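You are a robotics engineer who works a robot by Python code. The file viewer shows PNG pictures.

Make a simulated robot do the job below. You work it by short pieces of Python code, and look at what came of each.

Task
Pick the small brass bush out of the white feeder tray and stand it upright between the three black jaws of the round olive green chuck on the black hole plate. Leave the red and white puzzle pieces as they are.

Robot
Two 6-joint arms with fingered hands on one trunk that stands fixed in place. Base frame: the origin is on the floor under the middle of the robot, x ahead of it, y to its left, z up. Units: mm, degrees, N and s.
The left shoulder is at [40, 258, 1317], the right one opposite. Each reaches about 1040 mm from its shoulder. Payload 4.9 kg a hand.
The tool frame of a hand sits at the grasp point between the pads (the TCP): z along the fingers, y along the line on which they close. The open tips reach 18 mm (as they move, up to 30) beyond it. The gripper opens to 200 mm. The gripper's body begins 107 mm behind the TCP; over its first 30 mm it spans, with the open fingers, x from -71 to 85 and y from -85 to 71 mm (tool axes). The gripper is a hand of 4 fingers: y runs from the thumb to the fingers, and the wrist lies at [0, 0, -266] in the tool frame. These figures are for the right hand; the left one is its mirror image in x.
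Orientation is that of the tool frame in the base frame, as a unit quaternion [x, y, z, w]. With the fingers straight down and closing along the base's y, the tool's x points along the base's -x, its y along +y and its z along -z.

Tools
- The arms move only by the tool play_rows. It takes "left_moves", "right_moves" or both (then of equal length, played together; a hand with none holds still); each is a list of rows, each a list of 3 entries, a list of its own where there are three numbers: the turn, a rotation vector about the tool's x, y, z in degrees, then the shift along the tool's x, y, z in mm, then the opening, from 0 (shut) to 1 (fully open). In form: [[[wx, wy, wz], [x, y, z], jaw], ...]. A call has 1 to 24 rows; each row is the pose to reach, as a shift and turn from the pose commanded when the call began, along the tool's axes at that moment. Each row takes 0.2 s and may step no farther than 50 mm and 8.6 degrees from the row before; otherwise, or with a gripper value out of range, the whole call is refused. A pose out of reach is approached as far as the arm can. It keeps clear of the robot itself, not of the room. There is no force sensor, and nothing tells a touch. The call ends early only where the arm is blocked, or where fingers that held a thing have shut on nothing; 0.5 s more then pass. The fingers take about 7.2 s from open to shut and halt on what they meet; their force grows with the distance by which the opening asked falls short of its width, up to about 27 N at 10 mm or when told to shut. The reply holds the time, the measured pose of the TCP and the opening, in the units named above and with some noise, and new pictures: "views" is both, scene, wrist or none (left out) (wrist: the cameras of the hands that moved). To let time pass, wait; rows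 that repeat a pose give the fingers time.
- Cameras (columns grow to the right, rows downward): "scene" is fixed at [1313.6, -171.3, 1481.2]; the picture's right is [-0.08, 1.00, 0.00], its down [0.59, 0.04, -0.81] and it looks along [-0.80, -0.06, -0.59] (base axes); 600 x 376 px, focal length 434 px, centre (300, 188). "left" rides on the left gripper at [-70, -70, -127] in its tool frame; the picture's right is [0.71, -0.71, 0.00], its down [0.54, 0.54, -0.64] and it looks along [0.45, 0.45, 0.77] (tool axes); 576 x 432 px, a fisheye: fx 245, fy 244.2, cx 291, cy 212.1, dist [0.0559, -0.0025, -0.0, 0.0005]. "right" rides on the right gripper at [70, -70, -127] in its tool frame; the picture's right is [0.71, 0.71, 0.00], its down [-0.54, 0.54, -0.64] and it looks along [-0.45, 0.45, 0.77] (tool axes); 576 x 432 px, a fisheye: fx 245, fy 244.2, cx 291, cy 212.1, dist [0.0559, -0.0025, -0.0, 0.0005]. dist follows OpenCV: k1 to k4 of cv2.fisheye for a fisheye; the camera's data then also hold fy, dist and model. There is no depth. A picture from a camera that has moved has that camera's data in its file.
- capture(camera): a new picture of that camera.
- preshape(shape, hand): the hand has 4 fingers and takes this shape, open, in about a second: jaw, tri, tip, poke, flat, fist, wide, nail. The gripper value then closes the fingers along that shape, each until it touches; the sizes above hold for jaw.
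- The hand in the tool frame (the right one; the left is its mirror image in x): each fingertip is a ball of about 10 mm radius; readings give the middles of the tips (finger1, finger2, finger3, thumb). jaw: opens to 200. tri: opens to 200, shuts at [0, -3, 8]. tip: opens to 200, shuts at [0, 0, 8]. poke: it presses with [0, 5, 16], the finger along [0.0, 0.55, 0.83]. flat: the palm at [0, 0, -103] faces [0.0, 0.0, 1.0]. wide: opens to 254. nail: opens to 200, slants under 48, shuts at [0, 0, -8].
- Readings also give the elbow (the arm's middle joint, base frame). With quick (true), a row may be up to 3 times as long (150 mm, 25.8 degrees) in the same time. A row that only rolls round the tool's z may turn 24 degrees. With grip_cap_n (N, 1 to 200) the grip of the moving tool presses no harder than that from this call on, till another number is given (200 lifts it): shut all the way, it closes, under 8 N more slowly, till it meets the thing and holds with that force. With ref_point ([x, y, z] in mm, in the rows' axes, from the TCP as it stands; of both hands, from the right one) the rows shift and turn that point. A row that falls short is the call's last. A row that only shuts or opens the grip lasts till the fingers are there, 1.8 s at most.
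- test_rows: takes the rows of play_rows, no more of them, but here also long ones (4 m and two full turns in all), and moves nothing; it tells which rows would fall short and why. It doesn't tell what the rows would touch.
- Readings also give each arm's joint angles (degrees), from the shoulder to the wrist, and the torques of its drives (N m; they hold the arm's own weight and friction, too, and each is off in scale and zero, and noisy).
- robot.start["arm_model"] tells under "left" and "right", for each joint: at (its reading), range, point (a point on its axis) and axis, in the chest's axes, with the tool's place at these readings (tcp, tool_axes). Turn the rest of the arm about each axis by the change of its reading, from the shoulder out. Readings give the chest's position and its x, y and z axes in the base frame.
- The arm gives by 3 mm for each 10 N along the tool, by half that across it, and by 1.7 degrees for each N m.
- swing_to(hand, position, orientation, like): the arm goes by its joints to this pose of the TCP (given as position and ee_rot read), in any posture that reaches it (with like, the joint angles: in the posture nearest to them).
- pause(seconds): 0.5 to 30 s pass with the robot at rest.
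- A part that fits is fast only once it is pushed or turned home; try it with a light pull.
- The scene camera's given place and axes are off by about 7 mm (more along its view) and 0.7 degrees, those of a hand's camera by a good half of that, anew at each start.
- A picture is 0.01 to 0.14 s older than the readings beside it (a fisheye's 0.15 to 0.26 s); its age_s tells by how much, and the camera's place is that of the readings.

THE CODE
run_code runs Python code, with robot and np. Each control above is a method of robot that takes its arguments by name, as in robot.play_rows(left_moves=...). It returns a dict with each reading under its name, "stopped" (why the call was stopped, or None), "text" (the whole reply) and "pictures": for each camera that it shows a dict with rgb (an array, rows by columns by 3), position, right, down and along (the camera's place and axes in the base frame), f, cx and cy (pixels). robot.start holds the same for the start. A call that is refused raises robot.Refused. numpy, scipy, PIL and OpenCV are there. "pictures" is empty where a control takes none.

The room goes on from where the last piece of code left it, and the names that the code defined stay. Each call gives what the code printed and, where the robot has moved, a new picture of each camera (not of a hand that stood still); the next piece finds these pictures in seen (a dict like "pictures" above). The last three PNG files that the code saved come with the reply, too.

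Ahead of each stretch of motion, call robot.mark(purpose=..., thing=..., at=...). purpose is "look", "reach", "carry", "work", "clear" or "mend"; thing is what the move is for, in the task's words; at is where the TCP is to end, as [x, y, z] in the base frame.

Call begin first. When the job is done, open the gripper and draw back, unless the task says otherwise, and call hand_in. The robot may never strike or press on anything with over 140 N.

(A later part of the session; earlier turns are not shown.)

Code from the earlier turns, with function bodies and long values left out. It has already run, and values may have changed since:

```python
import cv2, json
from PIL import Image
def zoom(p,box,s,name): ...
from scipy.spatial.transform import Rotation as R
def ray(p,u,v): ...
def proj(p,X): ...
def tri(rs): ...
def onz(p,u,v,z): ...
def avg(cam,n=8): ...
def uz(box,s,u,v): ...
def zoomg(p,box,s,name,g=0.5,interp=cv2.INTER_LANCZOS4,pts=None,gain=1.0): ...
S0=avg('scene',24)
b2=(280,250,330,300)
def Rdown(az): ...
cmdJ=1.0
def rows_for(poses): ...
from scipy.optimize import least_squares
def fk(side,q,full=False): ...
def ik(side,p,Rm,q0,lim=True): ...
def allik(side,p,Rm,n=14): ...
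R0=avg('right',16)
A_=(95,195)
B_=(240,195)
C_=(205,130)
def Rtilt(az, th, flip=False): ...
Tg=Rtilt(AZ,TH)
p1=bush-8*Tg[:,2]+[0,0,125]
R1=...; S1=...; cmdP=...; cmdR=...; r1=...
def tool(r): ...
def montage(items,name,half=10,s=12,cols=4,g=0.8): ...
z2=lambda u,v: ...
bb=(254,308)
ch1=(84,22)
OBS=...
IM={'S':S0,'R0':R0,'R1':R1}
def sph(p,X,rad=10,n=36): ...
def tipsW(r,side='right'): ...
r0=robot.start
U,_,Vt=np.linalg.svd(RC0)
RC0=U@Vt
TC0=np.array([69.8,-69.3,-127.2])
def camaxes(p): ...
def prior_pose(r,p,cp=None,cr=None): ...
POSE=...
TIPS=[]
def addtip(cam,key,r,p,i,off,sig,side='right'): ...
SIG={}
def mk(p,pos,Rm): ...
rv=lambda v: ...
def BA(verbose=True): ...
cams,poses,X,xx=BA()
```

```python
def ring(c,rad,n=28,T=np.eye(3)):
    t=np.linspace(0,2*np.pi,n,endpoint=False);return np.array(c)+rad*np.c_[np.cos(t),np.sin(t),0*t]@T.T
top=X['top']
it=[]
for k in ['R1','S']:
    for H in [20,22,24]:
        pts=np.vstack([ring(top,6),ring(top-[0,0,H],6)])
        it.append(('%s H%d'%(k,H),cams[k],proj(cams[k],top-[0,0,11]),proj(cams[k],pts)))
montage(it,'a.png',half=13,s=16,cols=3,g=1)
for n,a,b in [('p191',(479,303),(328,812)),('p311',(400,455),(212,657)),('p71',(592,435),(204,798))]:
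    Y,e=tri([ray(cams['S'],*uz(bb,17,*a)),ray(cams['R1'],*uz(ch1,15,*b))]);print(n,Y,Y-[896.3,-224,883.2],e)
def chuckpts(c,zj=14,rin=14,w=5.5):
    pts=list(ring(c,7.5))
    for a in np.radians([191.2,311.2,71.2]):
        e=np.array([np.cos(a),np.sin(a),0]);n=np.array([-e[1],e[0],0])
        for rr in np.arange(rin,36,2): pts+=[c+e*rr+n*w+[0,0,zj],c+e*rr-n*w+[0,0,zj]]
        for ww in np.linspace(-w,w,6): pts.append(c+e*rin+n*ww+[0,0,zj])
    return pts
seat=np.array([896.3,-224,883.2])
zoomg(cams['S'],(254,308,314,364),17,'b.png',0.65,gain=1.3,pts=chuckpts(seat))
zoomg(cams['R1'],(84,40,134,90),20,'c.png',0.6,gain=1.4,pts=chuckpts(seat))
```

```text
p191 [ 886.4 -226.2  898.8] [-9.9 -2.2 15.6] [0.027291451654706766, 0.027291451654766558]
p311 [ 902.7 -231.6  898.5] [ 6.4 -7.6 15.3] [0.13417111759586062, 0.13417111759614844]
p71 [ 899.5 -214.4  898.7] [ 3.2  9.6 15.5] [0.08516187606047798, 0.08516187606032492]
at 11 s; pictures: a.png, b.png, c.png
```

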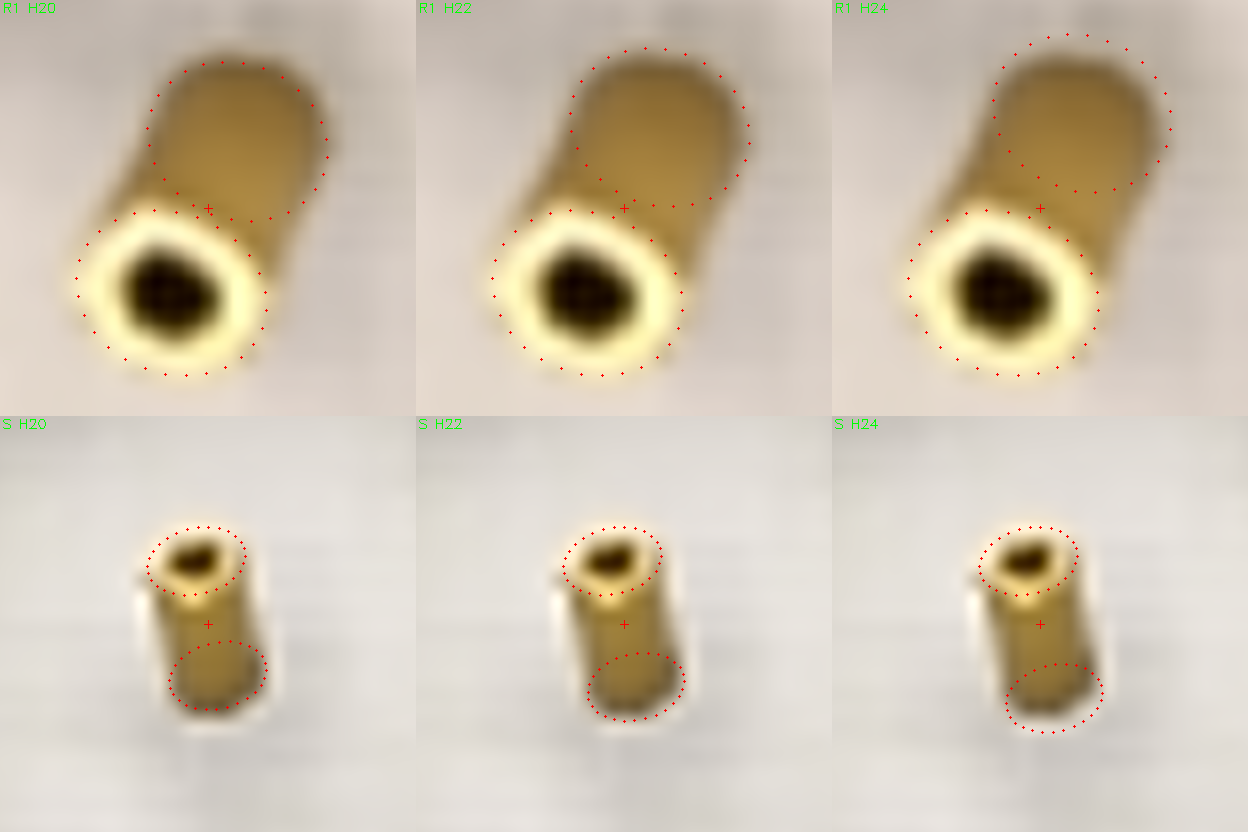

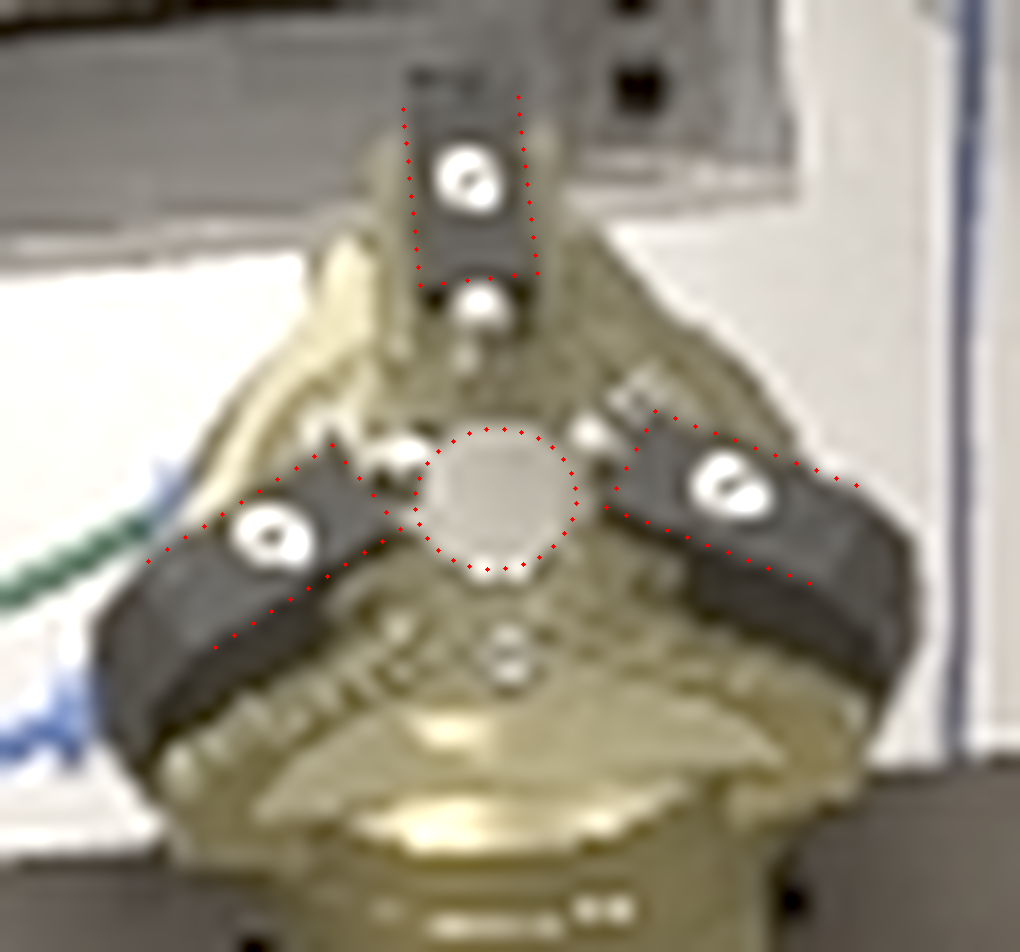

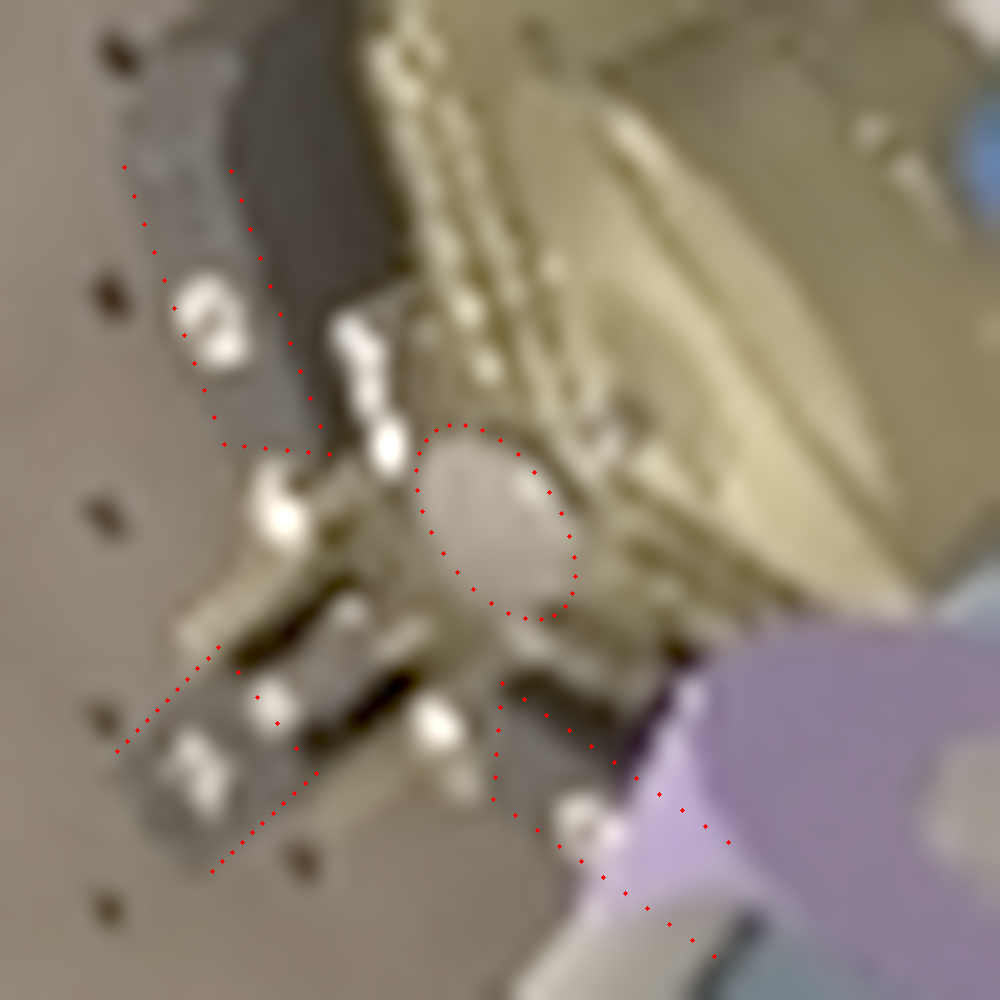

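```python
def play(poses,test=False,**kw):
    global cmdP,cmdR,cmdJ
    rows=rows_for(poses)
    if test: return robot.test_rows(right_moves=rows)['text']
    r=robot.play_rows(right_moves=rows,views='none',**kw)
    cmdP,cmdR,cmdJ=np.array(poses[-1][0],float),poses[-1][1].copy(),poses[-1][2]
    print('stopped',r['stopped'],'cmd',cmdP,'pos',r['right_position'],'rot err',R.from_matrix(tool(r)[1]@cmdR.T).as_rotvec(degrees=True),'gap',r['right_finger_gap'],r['right_fingertips'],r['right_joint angles'],r['right_joint torques'])
    return r
ease=lambda s:s*s*(3-2*s)
def line(p,n,j,T=None):
    T=cmdR if T is None else T; w=R.from_matrix(cmdR.T@T).as_rotvec()
    return [(cmdP+(np.array(p)-cmdP)*ease(i/n),cmdR@R.from_rotvec(w*ease(i/n)).as_matrix(),j) for i in range(1,n+1)]
grasp=top-[0,0,1.7]-6.5*Tg[:,2]
print(play([(grasp,Tg,.1)],test=True))
robot.mark(purpose='reach',thing='small brass bush',at=grasp.tolist())
r2=play(line(grasp+[0,0,42],22,0.36)); c2=(cmdP.copy(),cmdR.copy())
R2=avg('right',12);S2=avg('scene',12)
zoomg(R2,(0,0,576,432),2,'a.png',1)
```

```text
every row is in reach
right fingertips at the last pose, as now bent (base frame): [[714.0, -548.0, 828.0], [586.0, -424.0, 870.0], [677.0, -286.0, 951.0], [803.0, -393.0, 870.0]]
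stopped None cmd [ 694.7 -411.7  919.6] pos [695.6, -411.1, 918.0] rot err [ 0.1 -0.2 -0.1] gap 70.5 [[145.7, -0.1, -13.0], [0.0, 46.1, 7.6], [-146.2, 0.0, -12.9], [-0.1, -46.1, 7.9]] [52.0, 23.0, 0.0, 44.7, 90.6, -138.0, -146.1] [29.17, 7.16, 0.32, 11.66, 0.76, 0.47, -0.09]
at 18 s; pictures: scene, right, a.png
```

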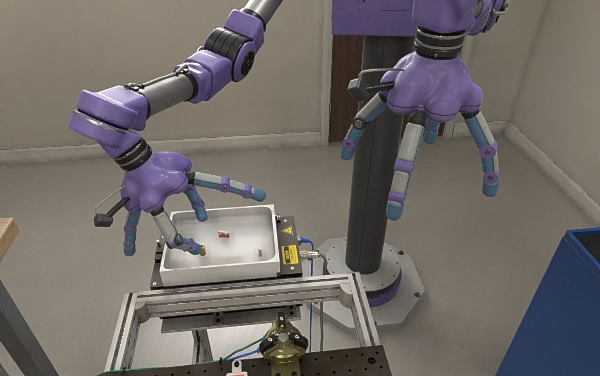

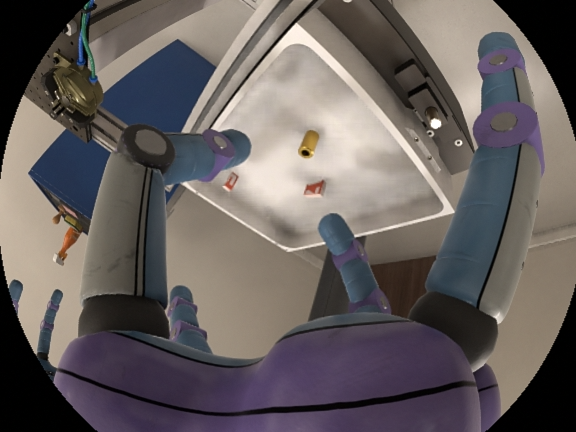

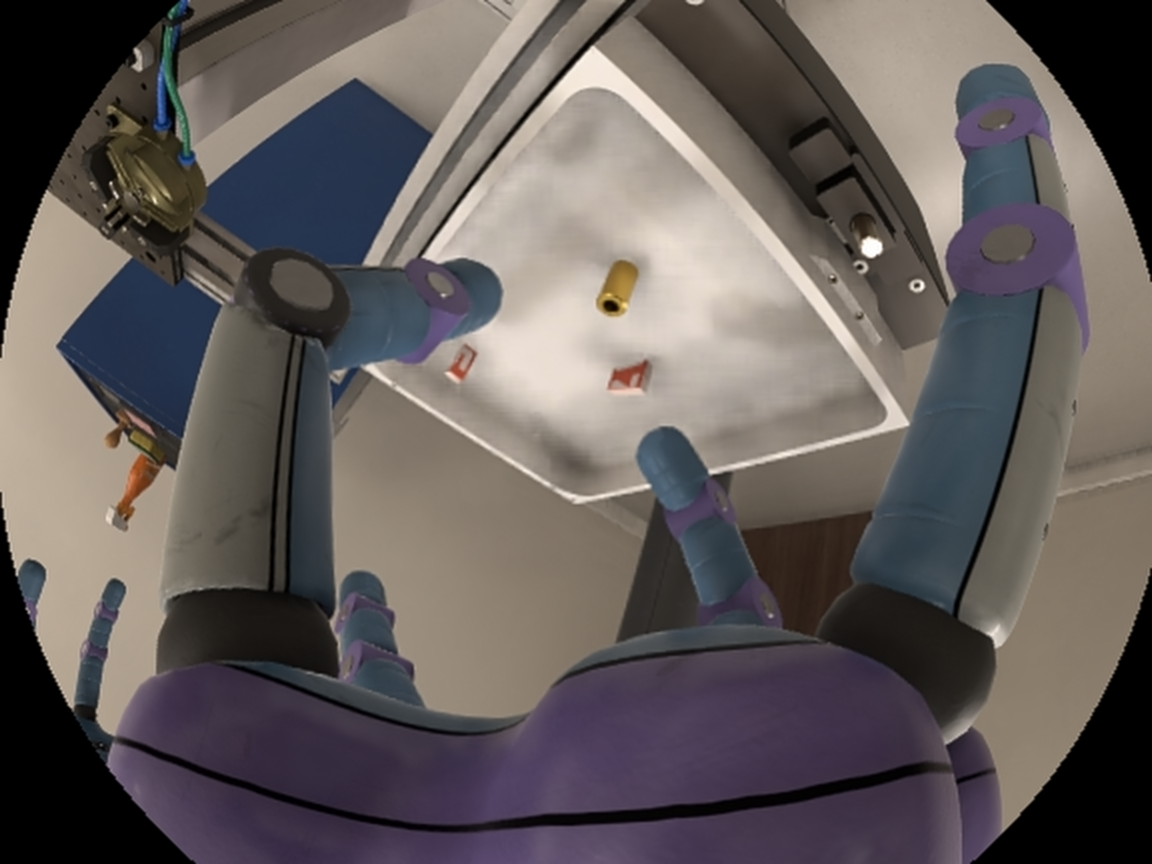

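```python
def handcam(p,pose): return mk(p,pose[0]+pose[1]@(TC0+xx[6:9]),pose[1]@rv(xx[9:12])@RC0)
def scenecam(p): return mk(p,cams['S']['position'],camaxes(cams['S']))
IM['R2']=R2;POSE['R2']=prior_pose(r2,R2,*c2)
C2=handcam(R2,POSE['R2'])
ns=['top','c1','c2','c4','sL1','post','j311','j71','j191','disc','plateR','sL2']
montage([(n,C2,proj(C2,X[n])) for n in ns],'a.png')
tw=[POSE['R2'][0]+POSE['R2'][1]@np.array(t) for t in r2['right_fingertips']]
SS=scenecam(S2)
montage([('R2 %d'%i,C2,proj(C2,tw[i]),sph(C2,tw[i])) for i in (1,3)]+[('S2 %d'%i,SS,proj(SS,tw[i]),sph(SS,tw[i])) for i in (1,3)],'b.png',half=26,s=10,cols=2)
zoomg(C2,(38,70,100,132),16,'c.png',0.6,gain=1.4,pts=chuckpts(seat))
```

```text
at 18 s; pictures: a.png, b.png, c.png
```

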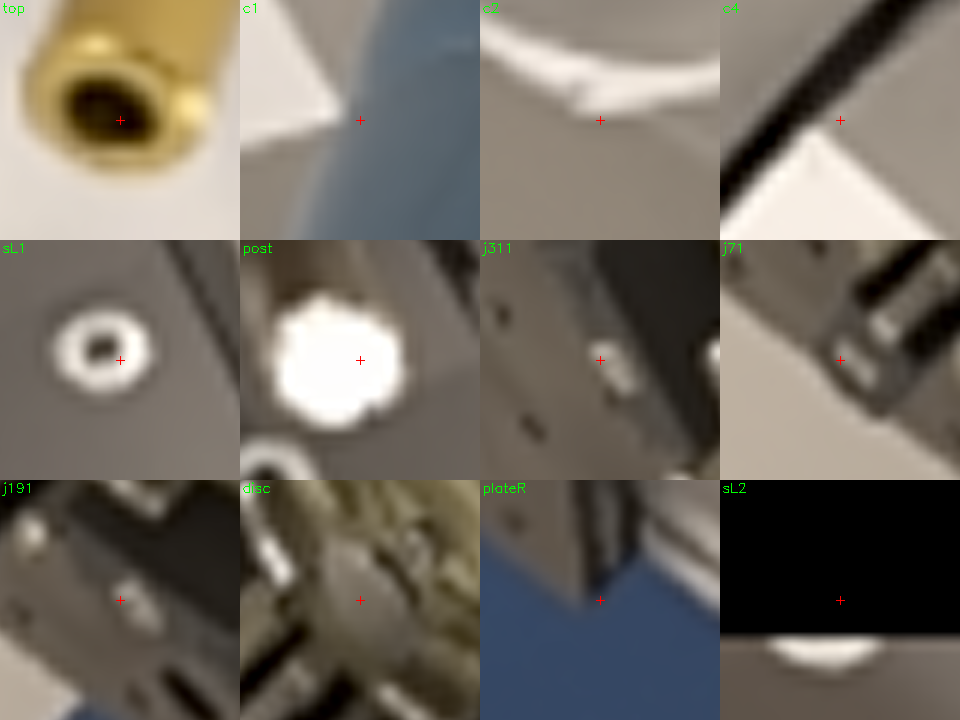

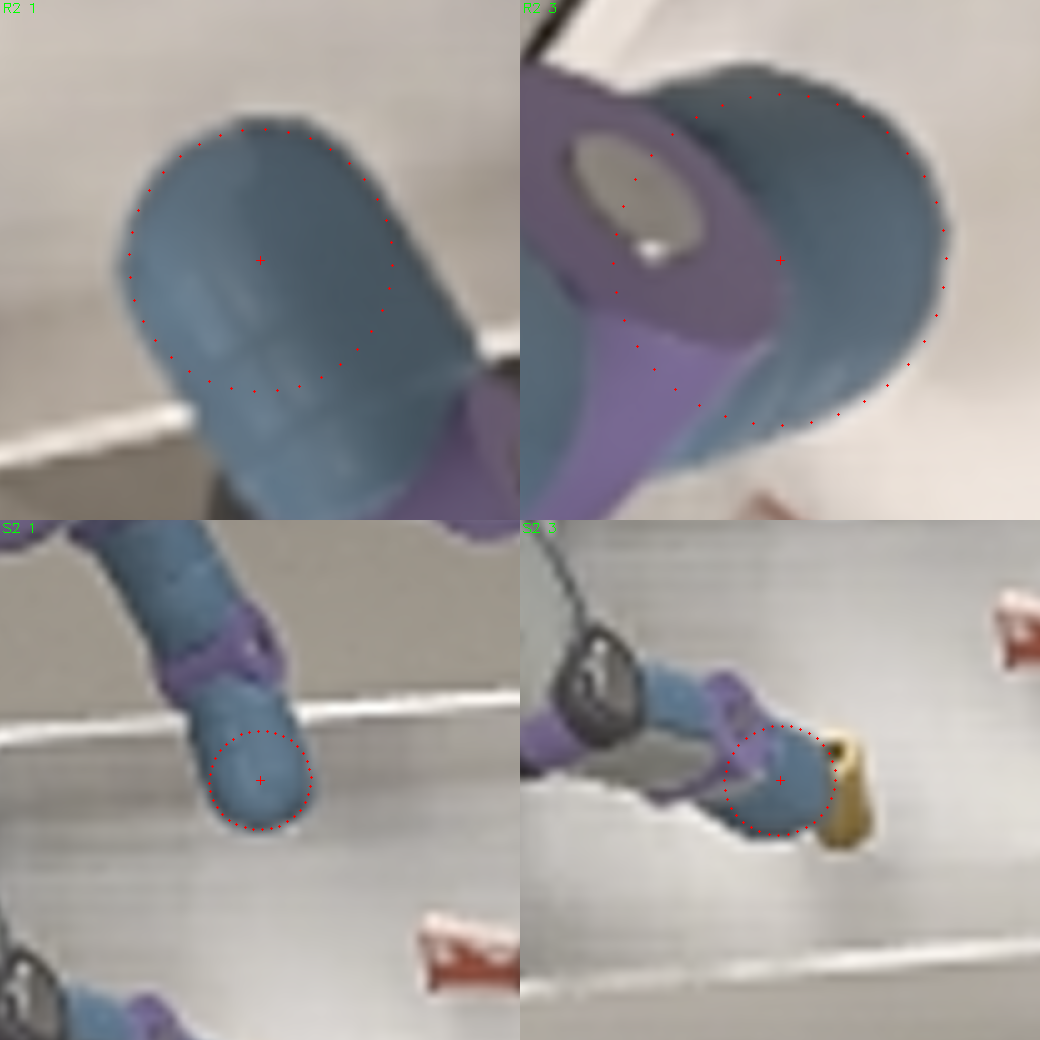

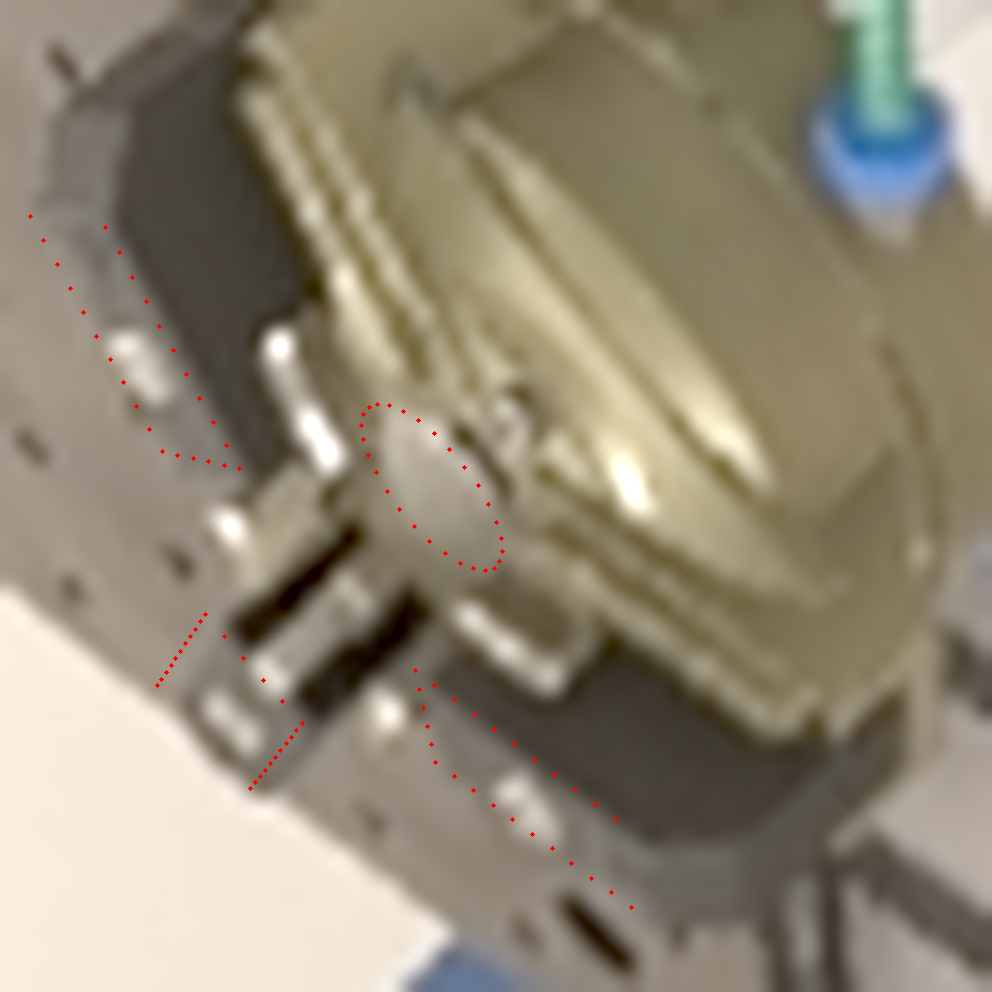

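```python
OBS['R2']={n:tuple(proj(C2,X[n])+o) for n,o in {'top':(-.6,-.75),'c1':(-1.25,-.1),'c2':(-.7,0),'c4':(-2.1,.4),'sL1':(-1.5,-.9),'post':(-1.8,.6),'j311':(1.25,.6),'j71':(1.3,.3),'j191':(1.5,.4),'disc':(1,.3)}.items()}
# subtract the dorsal offset the BA adds, since these outlines were matched on the pad side
def padtip(t):
    t=np.array(t,float);return t-np.array([0,np.sign(t[1]),0])*xx[12]*.6+[0,0,.3]
for i,o in [(1,(-.3,-.6)),(3,(-.2,-1.2))]: TIPS.append(('H','R2',padtip(r2['right_fingertips'][i]),proj(C2,tw[i])+o,.6))
for i,o in [(1,(0,0)),(3,(-.2,.1))]: TIPS.append(('S','R2',padtip(r2['right_fingertips'][i]),proj(SS,tw[i])+o,.35))
cams,poses,X,xx=BA()
for k,c,r_ in [('R1',(p1,Tg),r1),('R2',c2,r2)]:
    print(k,'true-cmd',poses[k][0]-c[0],'read-cmd',tool(r_)[0]-c[0],'cam-cmd',IM[k]['position']-camaxes(IM[k])@RC0.T@TC0-c[0],R.from_matrix(poses[k][1]@c[1].T).as_rotvec(degrees=True))
```

```text
res R0 c1 [-0.8 -0. ]
 res R0 frameR [1.  0.1]
 tip S L [-109.9   -0.2    8.1] [ 0.1 -0.8]
 tip S R0 [109.5  -0.3   8.6] [0.6 0.1]
scene [-9.8   6.53  0.34 -0.02 -0.42  0.01] hand [-2.45  2.97  0.84 -0.31  0.18 -0.13] sd [0.53 0.53 0.87 0.12 0.13 0.12] tipoff [1.02 0.26]
[[ 0.04  0.03  0.16  0.09 -0.02  0.09]
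 [-0.12  0.4  -0.41 -0.02  0.02  0.  ]
 [ 0.17  0.05 -0.13  0.02  0.01  0.02]
 [-0.04 -0.58  0.37  0.   -0.04 -0.09]]
c1 [ 602.9 -498.7  880.8] [1.  0.7 1.1]
c2 [ 560.8 -280.2  881.3] [0.9 0.9 1.2]
c3 [ 731.2 -247.9  881.2] [0.9 1.  1.2]
c4 [ 773.1 -465.9  880. ] [0.6 0.8 1.3]
disc [ 896.1 -223.1  883. ] [1.  1.  1.1]
frameL [ 791.8 -534.3  835.7] [1.2 1.2 1.6]
frameR [705.7 -93.9 836.6] [1.2 1.2 1.4]
j191 [ 872.7 -228.3  898.6] [0.9 1.  1.1]
j311 [ 911.7 -241.6  898.4] [1.  1.  1.1]
j71 [ 903.7 -201.1  898.7] [1.  1.  1.1]
plateR [874.  -62.2 846. ] [1.5 1.1 1.9]
post [ 682.6 -503.   870.6] [0.8 0.7 1.3]
sL1 [ 637.6 -512.5  839.9] [0.8 0.7 1.1]
sL2 [ 768.  -485.8  840.2] [1.2 1.1 1.5]
sR1 [ 569.7 -254.3  843.5] [1.2 1.1 1.6]
sR2 [ 712.1 -225.7  843.2] [1.3 1.  1.6]
top [ 694.3 -408.8  872.9] [0.6 0.6 0.9]
R1 true-cmd [ 0.1  0.2 -0.5] read-cmd [ 0.4 -0.8 -0.7] cam-cmd [0.3 0.3 0.6] [-0.  -0.  -0.1]
R2 true-cmd [ 0.8  0.2 -0.2] read-cmd [ 0.9  0.6 -1.6] cam-cmd [ 1.5  1.7 -0.1] [ 0.1 -0.1 -0.1]
at 18 s; pictures: none, as the robot has not moved
```

```python
top=X['top'].copy()
grasp=top-[0,0,3.0]-7.8*Tg[:,2]-[.4,.2,-.3]
r3=play(line(grasp+[0,0,4],9,0.13)); c3=(cmdP.copy(),cmdR.copy())
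R3=avg('right',16);S3=avg('scene',16)
IM['R3']=R3;POSE['R3']=prior_pose(r3,R3,*c3)
C3=handcam(R3,POSE['R3'])
ns=['top','c1','c2','c4','sL1','post','j311','j71','j191','disc','sL2','frameL']
montage([(n,C3,proj(C3,X[n])) for n in ns],'a.png')
tw=[POSE['R3'][0]+POSE['R3'][1]@np.array(t) for t in r3['right_fingertips']]
SS=scenecam(S3)
montage([('R3 %d'%i,C3,proj(C3,tw[i]),sph(C3,tw[i])) for i in (1,3)]+[('S3 %d'%i,SS,proj(SS,tw[i]),sph(SS,tw[i])) for i in (1,3)],'b.png',half=26,s=10,cols=2)
```

```text
stopped None cmd [ 694.4 -412.3  881.3] pos [694.2, -411.6, 881.6] rot err [ 0.1 -0.2 -0.1] gap 26.1 [[143.6, 0.2, -10.6], [-0.4, 23.7, 7.8], [-143.8, 0.2, -11.5], [-0.4, -23.2, 8.6]] [51.4, 22.3, 0.0, 40.5, 84.5, -130.6, -153.7] [29.02, 7.16, 0.03, 11.27, 0.74, 0.46, -0.15]
at 20 s; pictures: scene, right, a.png, b.png
```

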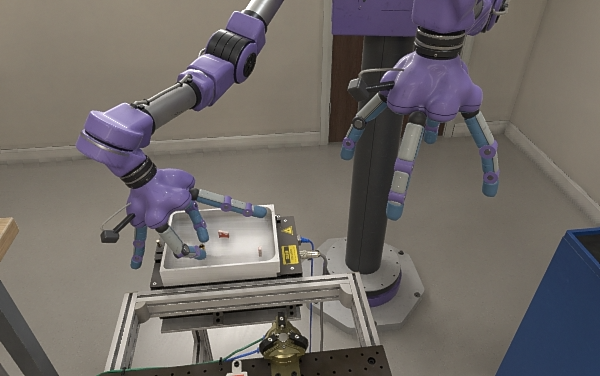

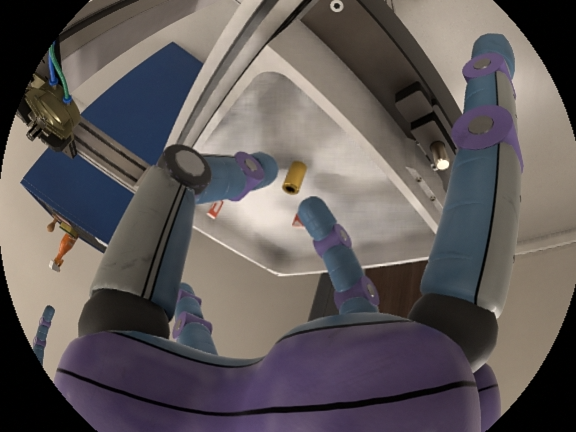

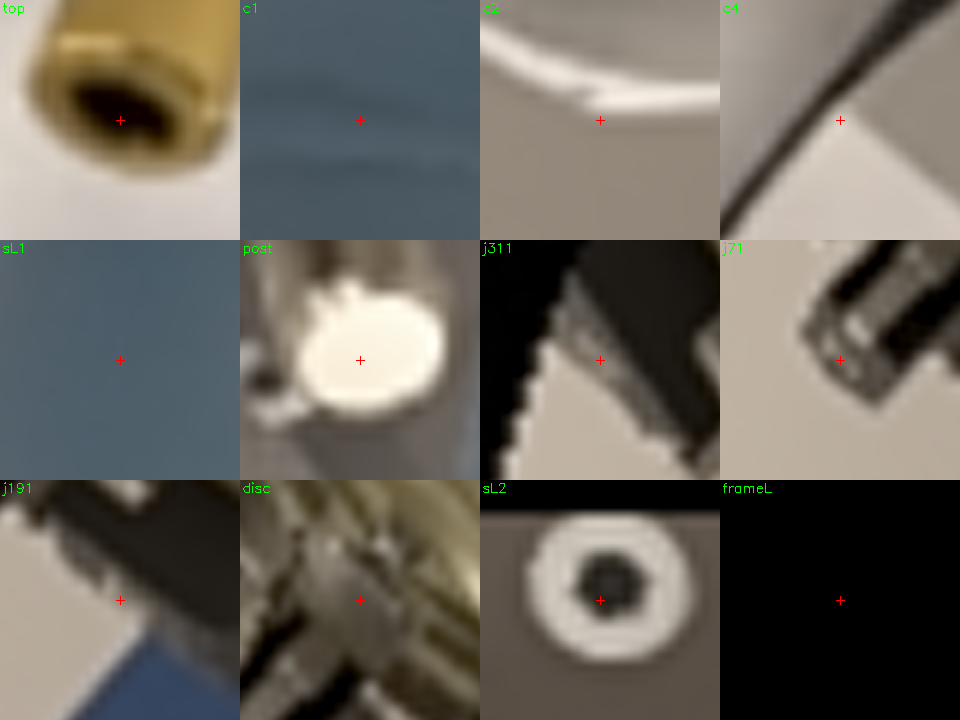

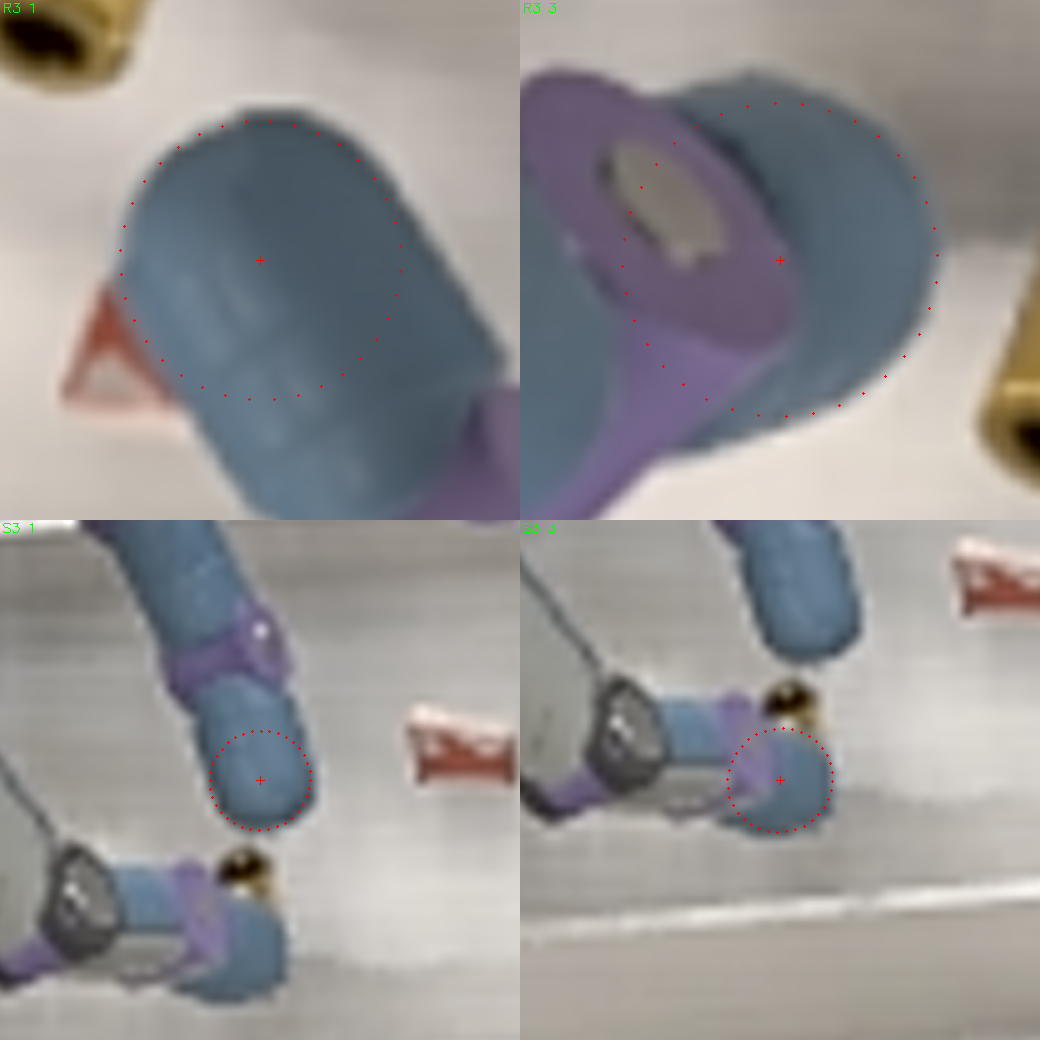

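```python
OBS['R3']={n:tuple(proj(C3,X[n])+o) for n,o in {'top':(.35,-.6),'c2':(-.3,-.5),'c4':(0,-1.5),'post':(1,-.6),'sL2':(.85,-1.25),'j71':(.1,0)}.items()}
for i,o in [(1,(0,-.5)),(3,(-.3,-.9))]: TIPS.append(('H','R3',padtip(r3['right_fingertips'][i]),proj(C3,tw[i])+o,.6))
for i,o in [(1,(.1,-.1)),(3,(0,.1))]: TIPS.append(('S','R3',padtip(r3['right_fingertips'][i]),proj(SS,tw[i])+o,.35))
cams,poses,X,xx=BA()
P3,T3=poses['R3'];mid=(np.array(r3['right_fingertips'][1])+r3['right_fingertips'][3])/2
print('true-cmd',P3-cmdP,'mid',P3+T3@mid,'top-mid',X['top']-(P3+T3@mid))
top=X['top'].copy()
pts=np.vstack([ring(top,6),ring(top-[0,0,21],6),[P3+T3@(mid+[0,y,0]) for y in np.linspace(-24,24,25)]])
zoomg(cams['R3'],(255,150,330,220),14,'a.png',1,pts=pts)
zoomg(cams['R3'],(20,100,66,150),20,'b.png',.6,pts=chuckpts(X['disc']),gain=1.3)
```

```text
res R0 c1 [-0.8 -0. ]
 res R0 frameR [1.  0.1]
 res R0 j71 [ 0.7 -0.1]
 tip S L [-109.9   -0.2    8.1] [ 0.1 -0.8]
scene [-9.9   6.49  0.4  -0.01 -0.44  0.01] hand [-2.67  3.15  1.   -0.3   0.21 -0.13] sd [0.45 0.45 0.81 0.12 0.12 0.11] tipoff [0.89 0.28]
[[ 0.04  0.01  0.12  0.08 -0.03  0.09]
 [-0.06  0.31 -0.46 -0.03  0.02  0.01]
 [ 0.19  0.05 -0.12  0.03  0.02  0.02]
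 [ 0.05 -0.74  0.31 -0.01 -0.04 -0.08]
 [-0.16  0.18  0.12  0.01  0.02 -0.01]]
c1 [ 602.8 -498.7  880.7] [0.9 0.6 1. ]
c2 [ 560.9 -280.1  881. ] [0.9 0.8 1. ]
c3 [ 731.1 -247.9  880.9] [0.8 1.  1.1]
c4 [ 773.1 -465.8  879.8] [0.5 0.7 1.1]
disc [ 896.  -223.1  882.7] [0.9 1.  1. ]
frameL [ 791.7 -534.3  835.5] [1.2 1.1 1.5]
frameR [705.6 -93.8 836.2] [1.1 1.2 1.4]
j191 [ 872.5 -228.2  898.3] [0.8 1.  1. ]
j311 [ 911.6 -241.5  898.2] [0.9 0.9 1. ]
j71 [ 903.5 -201.   898.5] [0.9 1.  1. ]
plateR [873.9 -62.1 845.6] [1.5 1.1 1.9]
post [ 682.6 -503.1  870.6] [0.8 0.6 1.1]
sL1 [ 637.5 -512.5  839.7] [0.7 0.6 1. ]
sL2 [ 767.9 -486.   839.8] [0.6 0.7 1.3]
sR1 [ 569.7 -254.3  843.3] [1.2 1.  1.5]
sR2 [ 712.  -225.7  842.9] [1.3 1.  1.5]
top [ 694.2 -408.8  872.6] [0.5 0.5 0.8]
true-cmd [0.1 0.9 0.3] mid [ 693.7 -407.6  874.3] top-mid [ 0.5 -1.2 -1.7]
at 20 s; pictures: a.png, b.png
```

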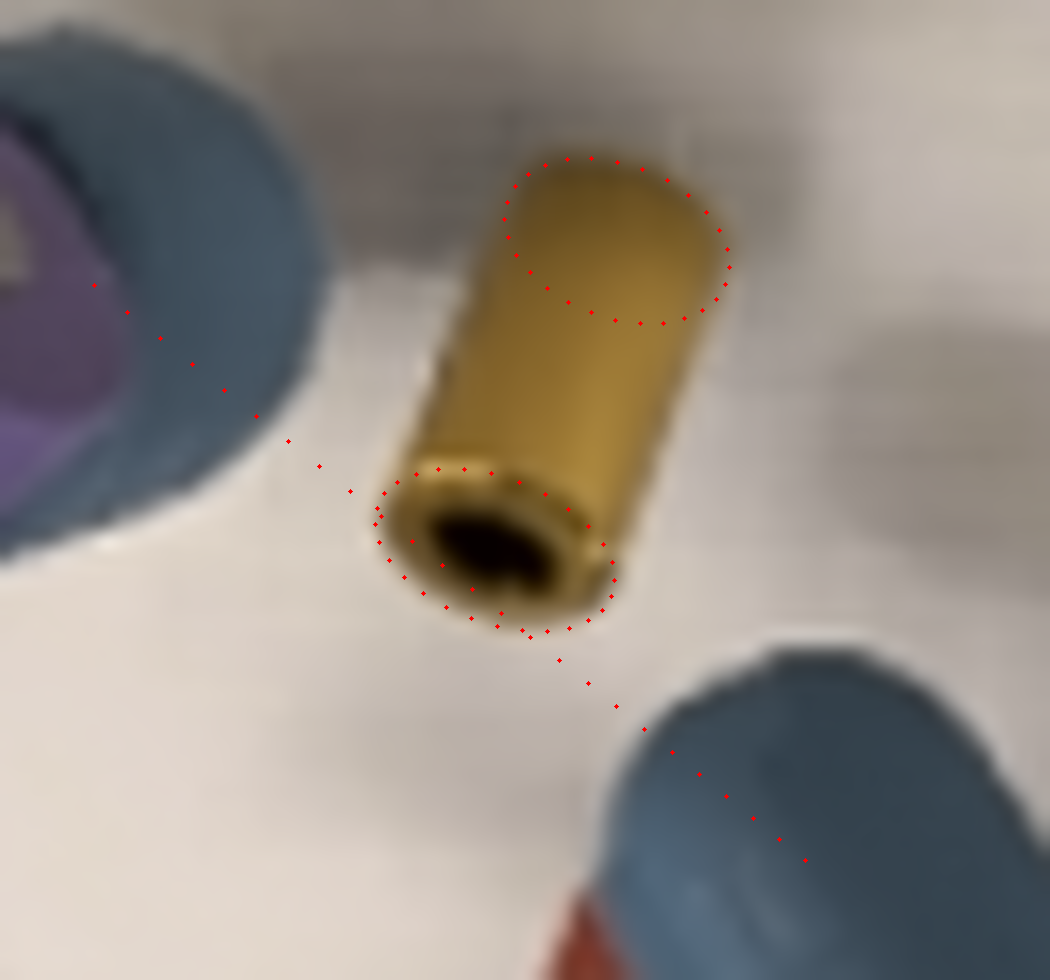

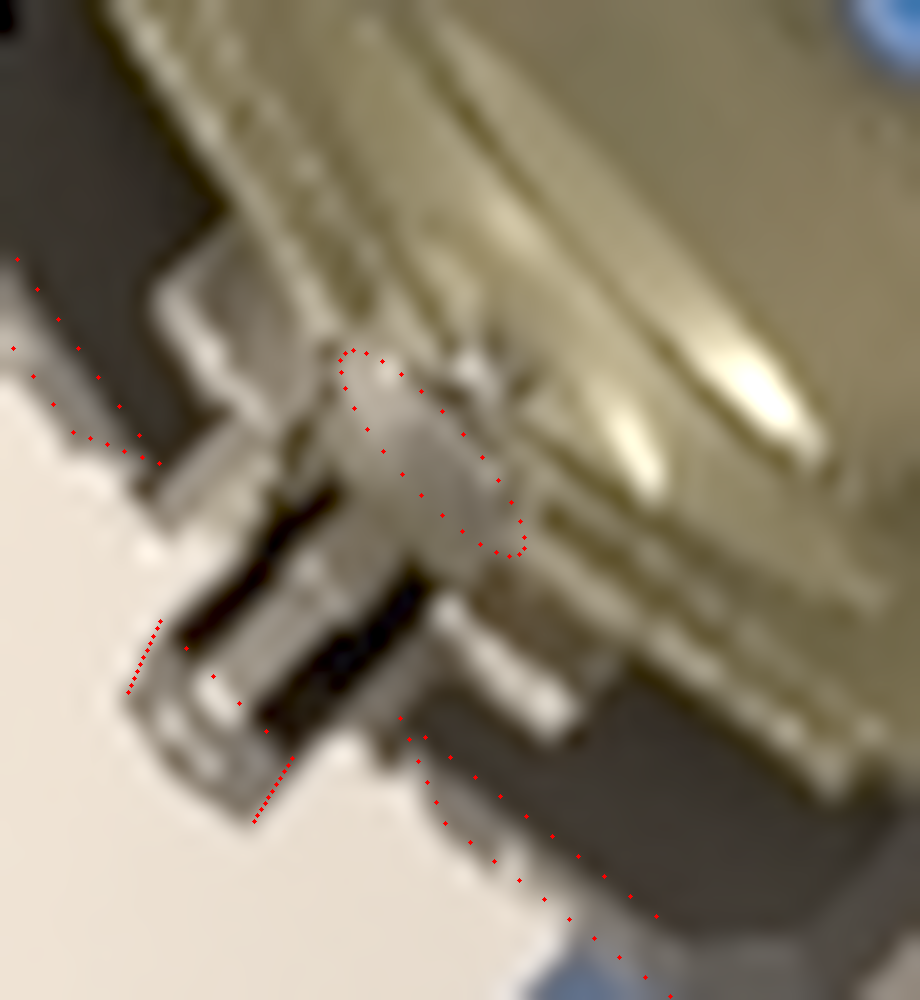

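```python
g=cmdP+[0.4,-1.1,-4.7]
r4=play(line(g,3,0.13)+[(g,Tg,0.0),(g,Tg,0.0)],grip_cap_n=6); c4=(cmdP.copy(),cmdR.copy())
R4=avg('right',16);S4=avg('scene',16)
pose4=prior_pose(r4,R4,*c4);C4=handcam(R4,pose4)
tw=[pose4[0]+pose4[1]@np.array(t) for t in r4['right_fingertips']]
pts=np.vstack([ring(top,6),ring(top-[0,0,21],6),tw[1],tw[3]])
zoomg(C4,(255,150,330,220),14,'a.png',1,pts=pts)
print(r4['clock'])
```

```text
stopped None cmd [ 694.8 -413.4  876.6] pos [695.9, -413.9, 876.1] rot err [-0.  -0.  -0.1] gap 7.9 [[127.4, -0.3, 0.5], [-0.6, 13.6, 8.2], [-127.2, -0.1, 0.4], [0.1, -13.9, 8.1]] [51.9, 22.3, 0.0, 38.9, 83.1, -129.0, -155.5] [29.46, 6.9, 0.13, 11.28, 0.82, 0.32, -0.11]
23.0
at 23 s; pictures: scene, right, a.png
```

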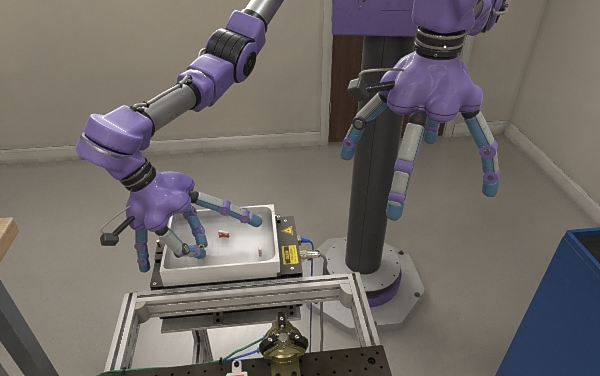

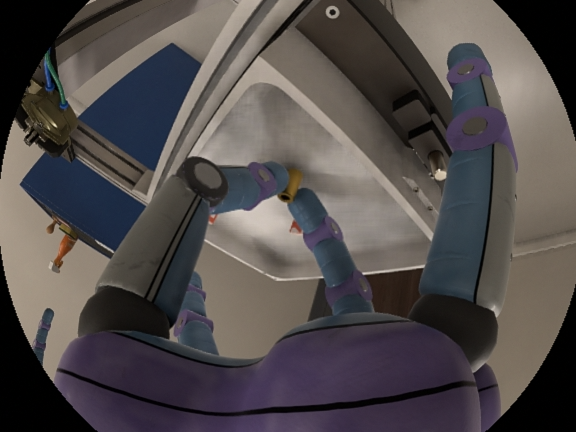

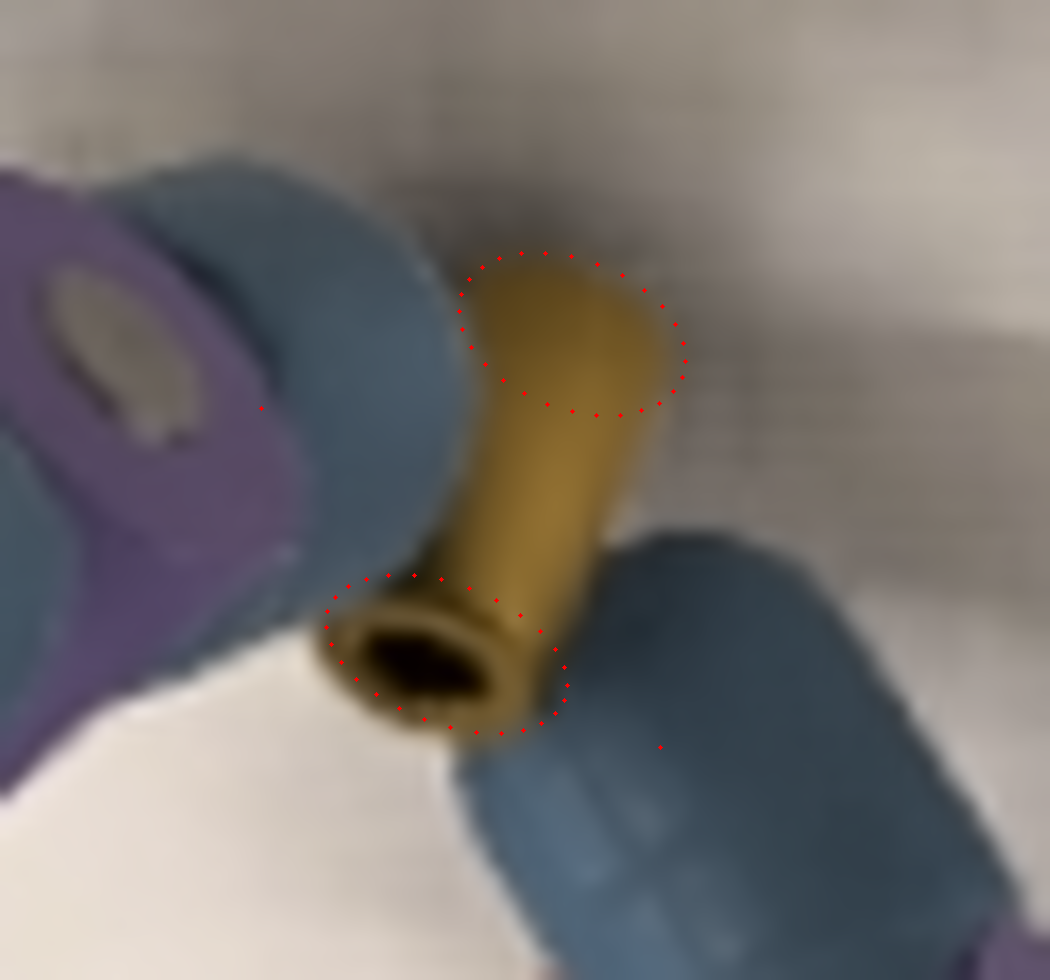

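```python
ns=['c2','c4','post','j71','sL2','c3','frameR','top']
montage([(n,C4,proj(C4,X[n])) for n in ns],'a.png')
SS=scenecam(S4)
montage([('S4 %d'%i,SS,proj(SS,tw[i]),np.vstack([sph(SS,tw[i]),proj(SS,ring(top,6))])) for i in (1,3)],'b.png',half=18,s=16,cols=2)
zoomg(S4,(120,220,220,290),10,'c.png',.8)
print(pose4[0]-cmdP)
```

```text
[ 0.5  0.4 -0.4]
at 23 s; pictures: a.png, b.png, c.png
```

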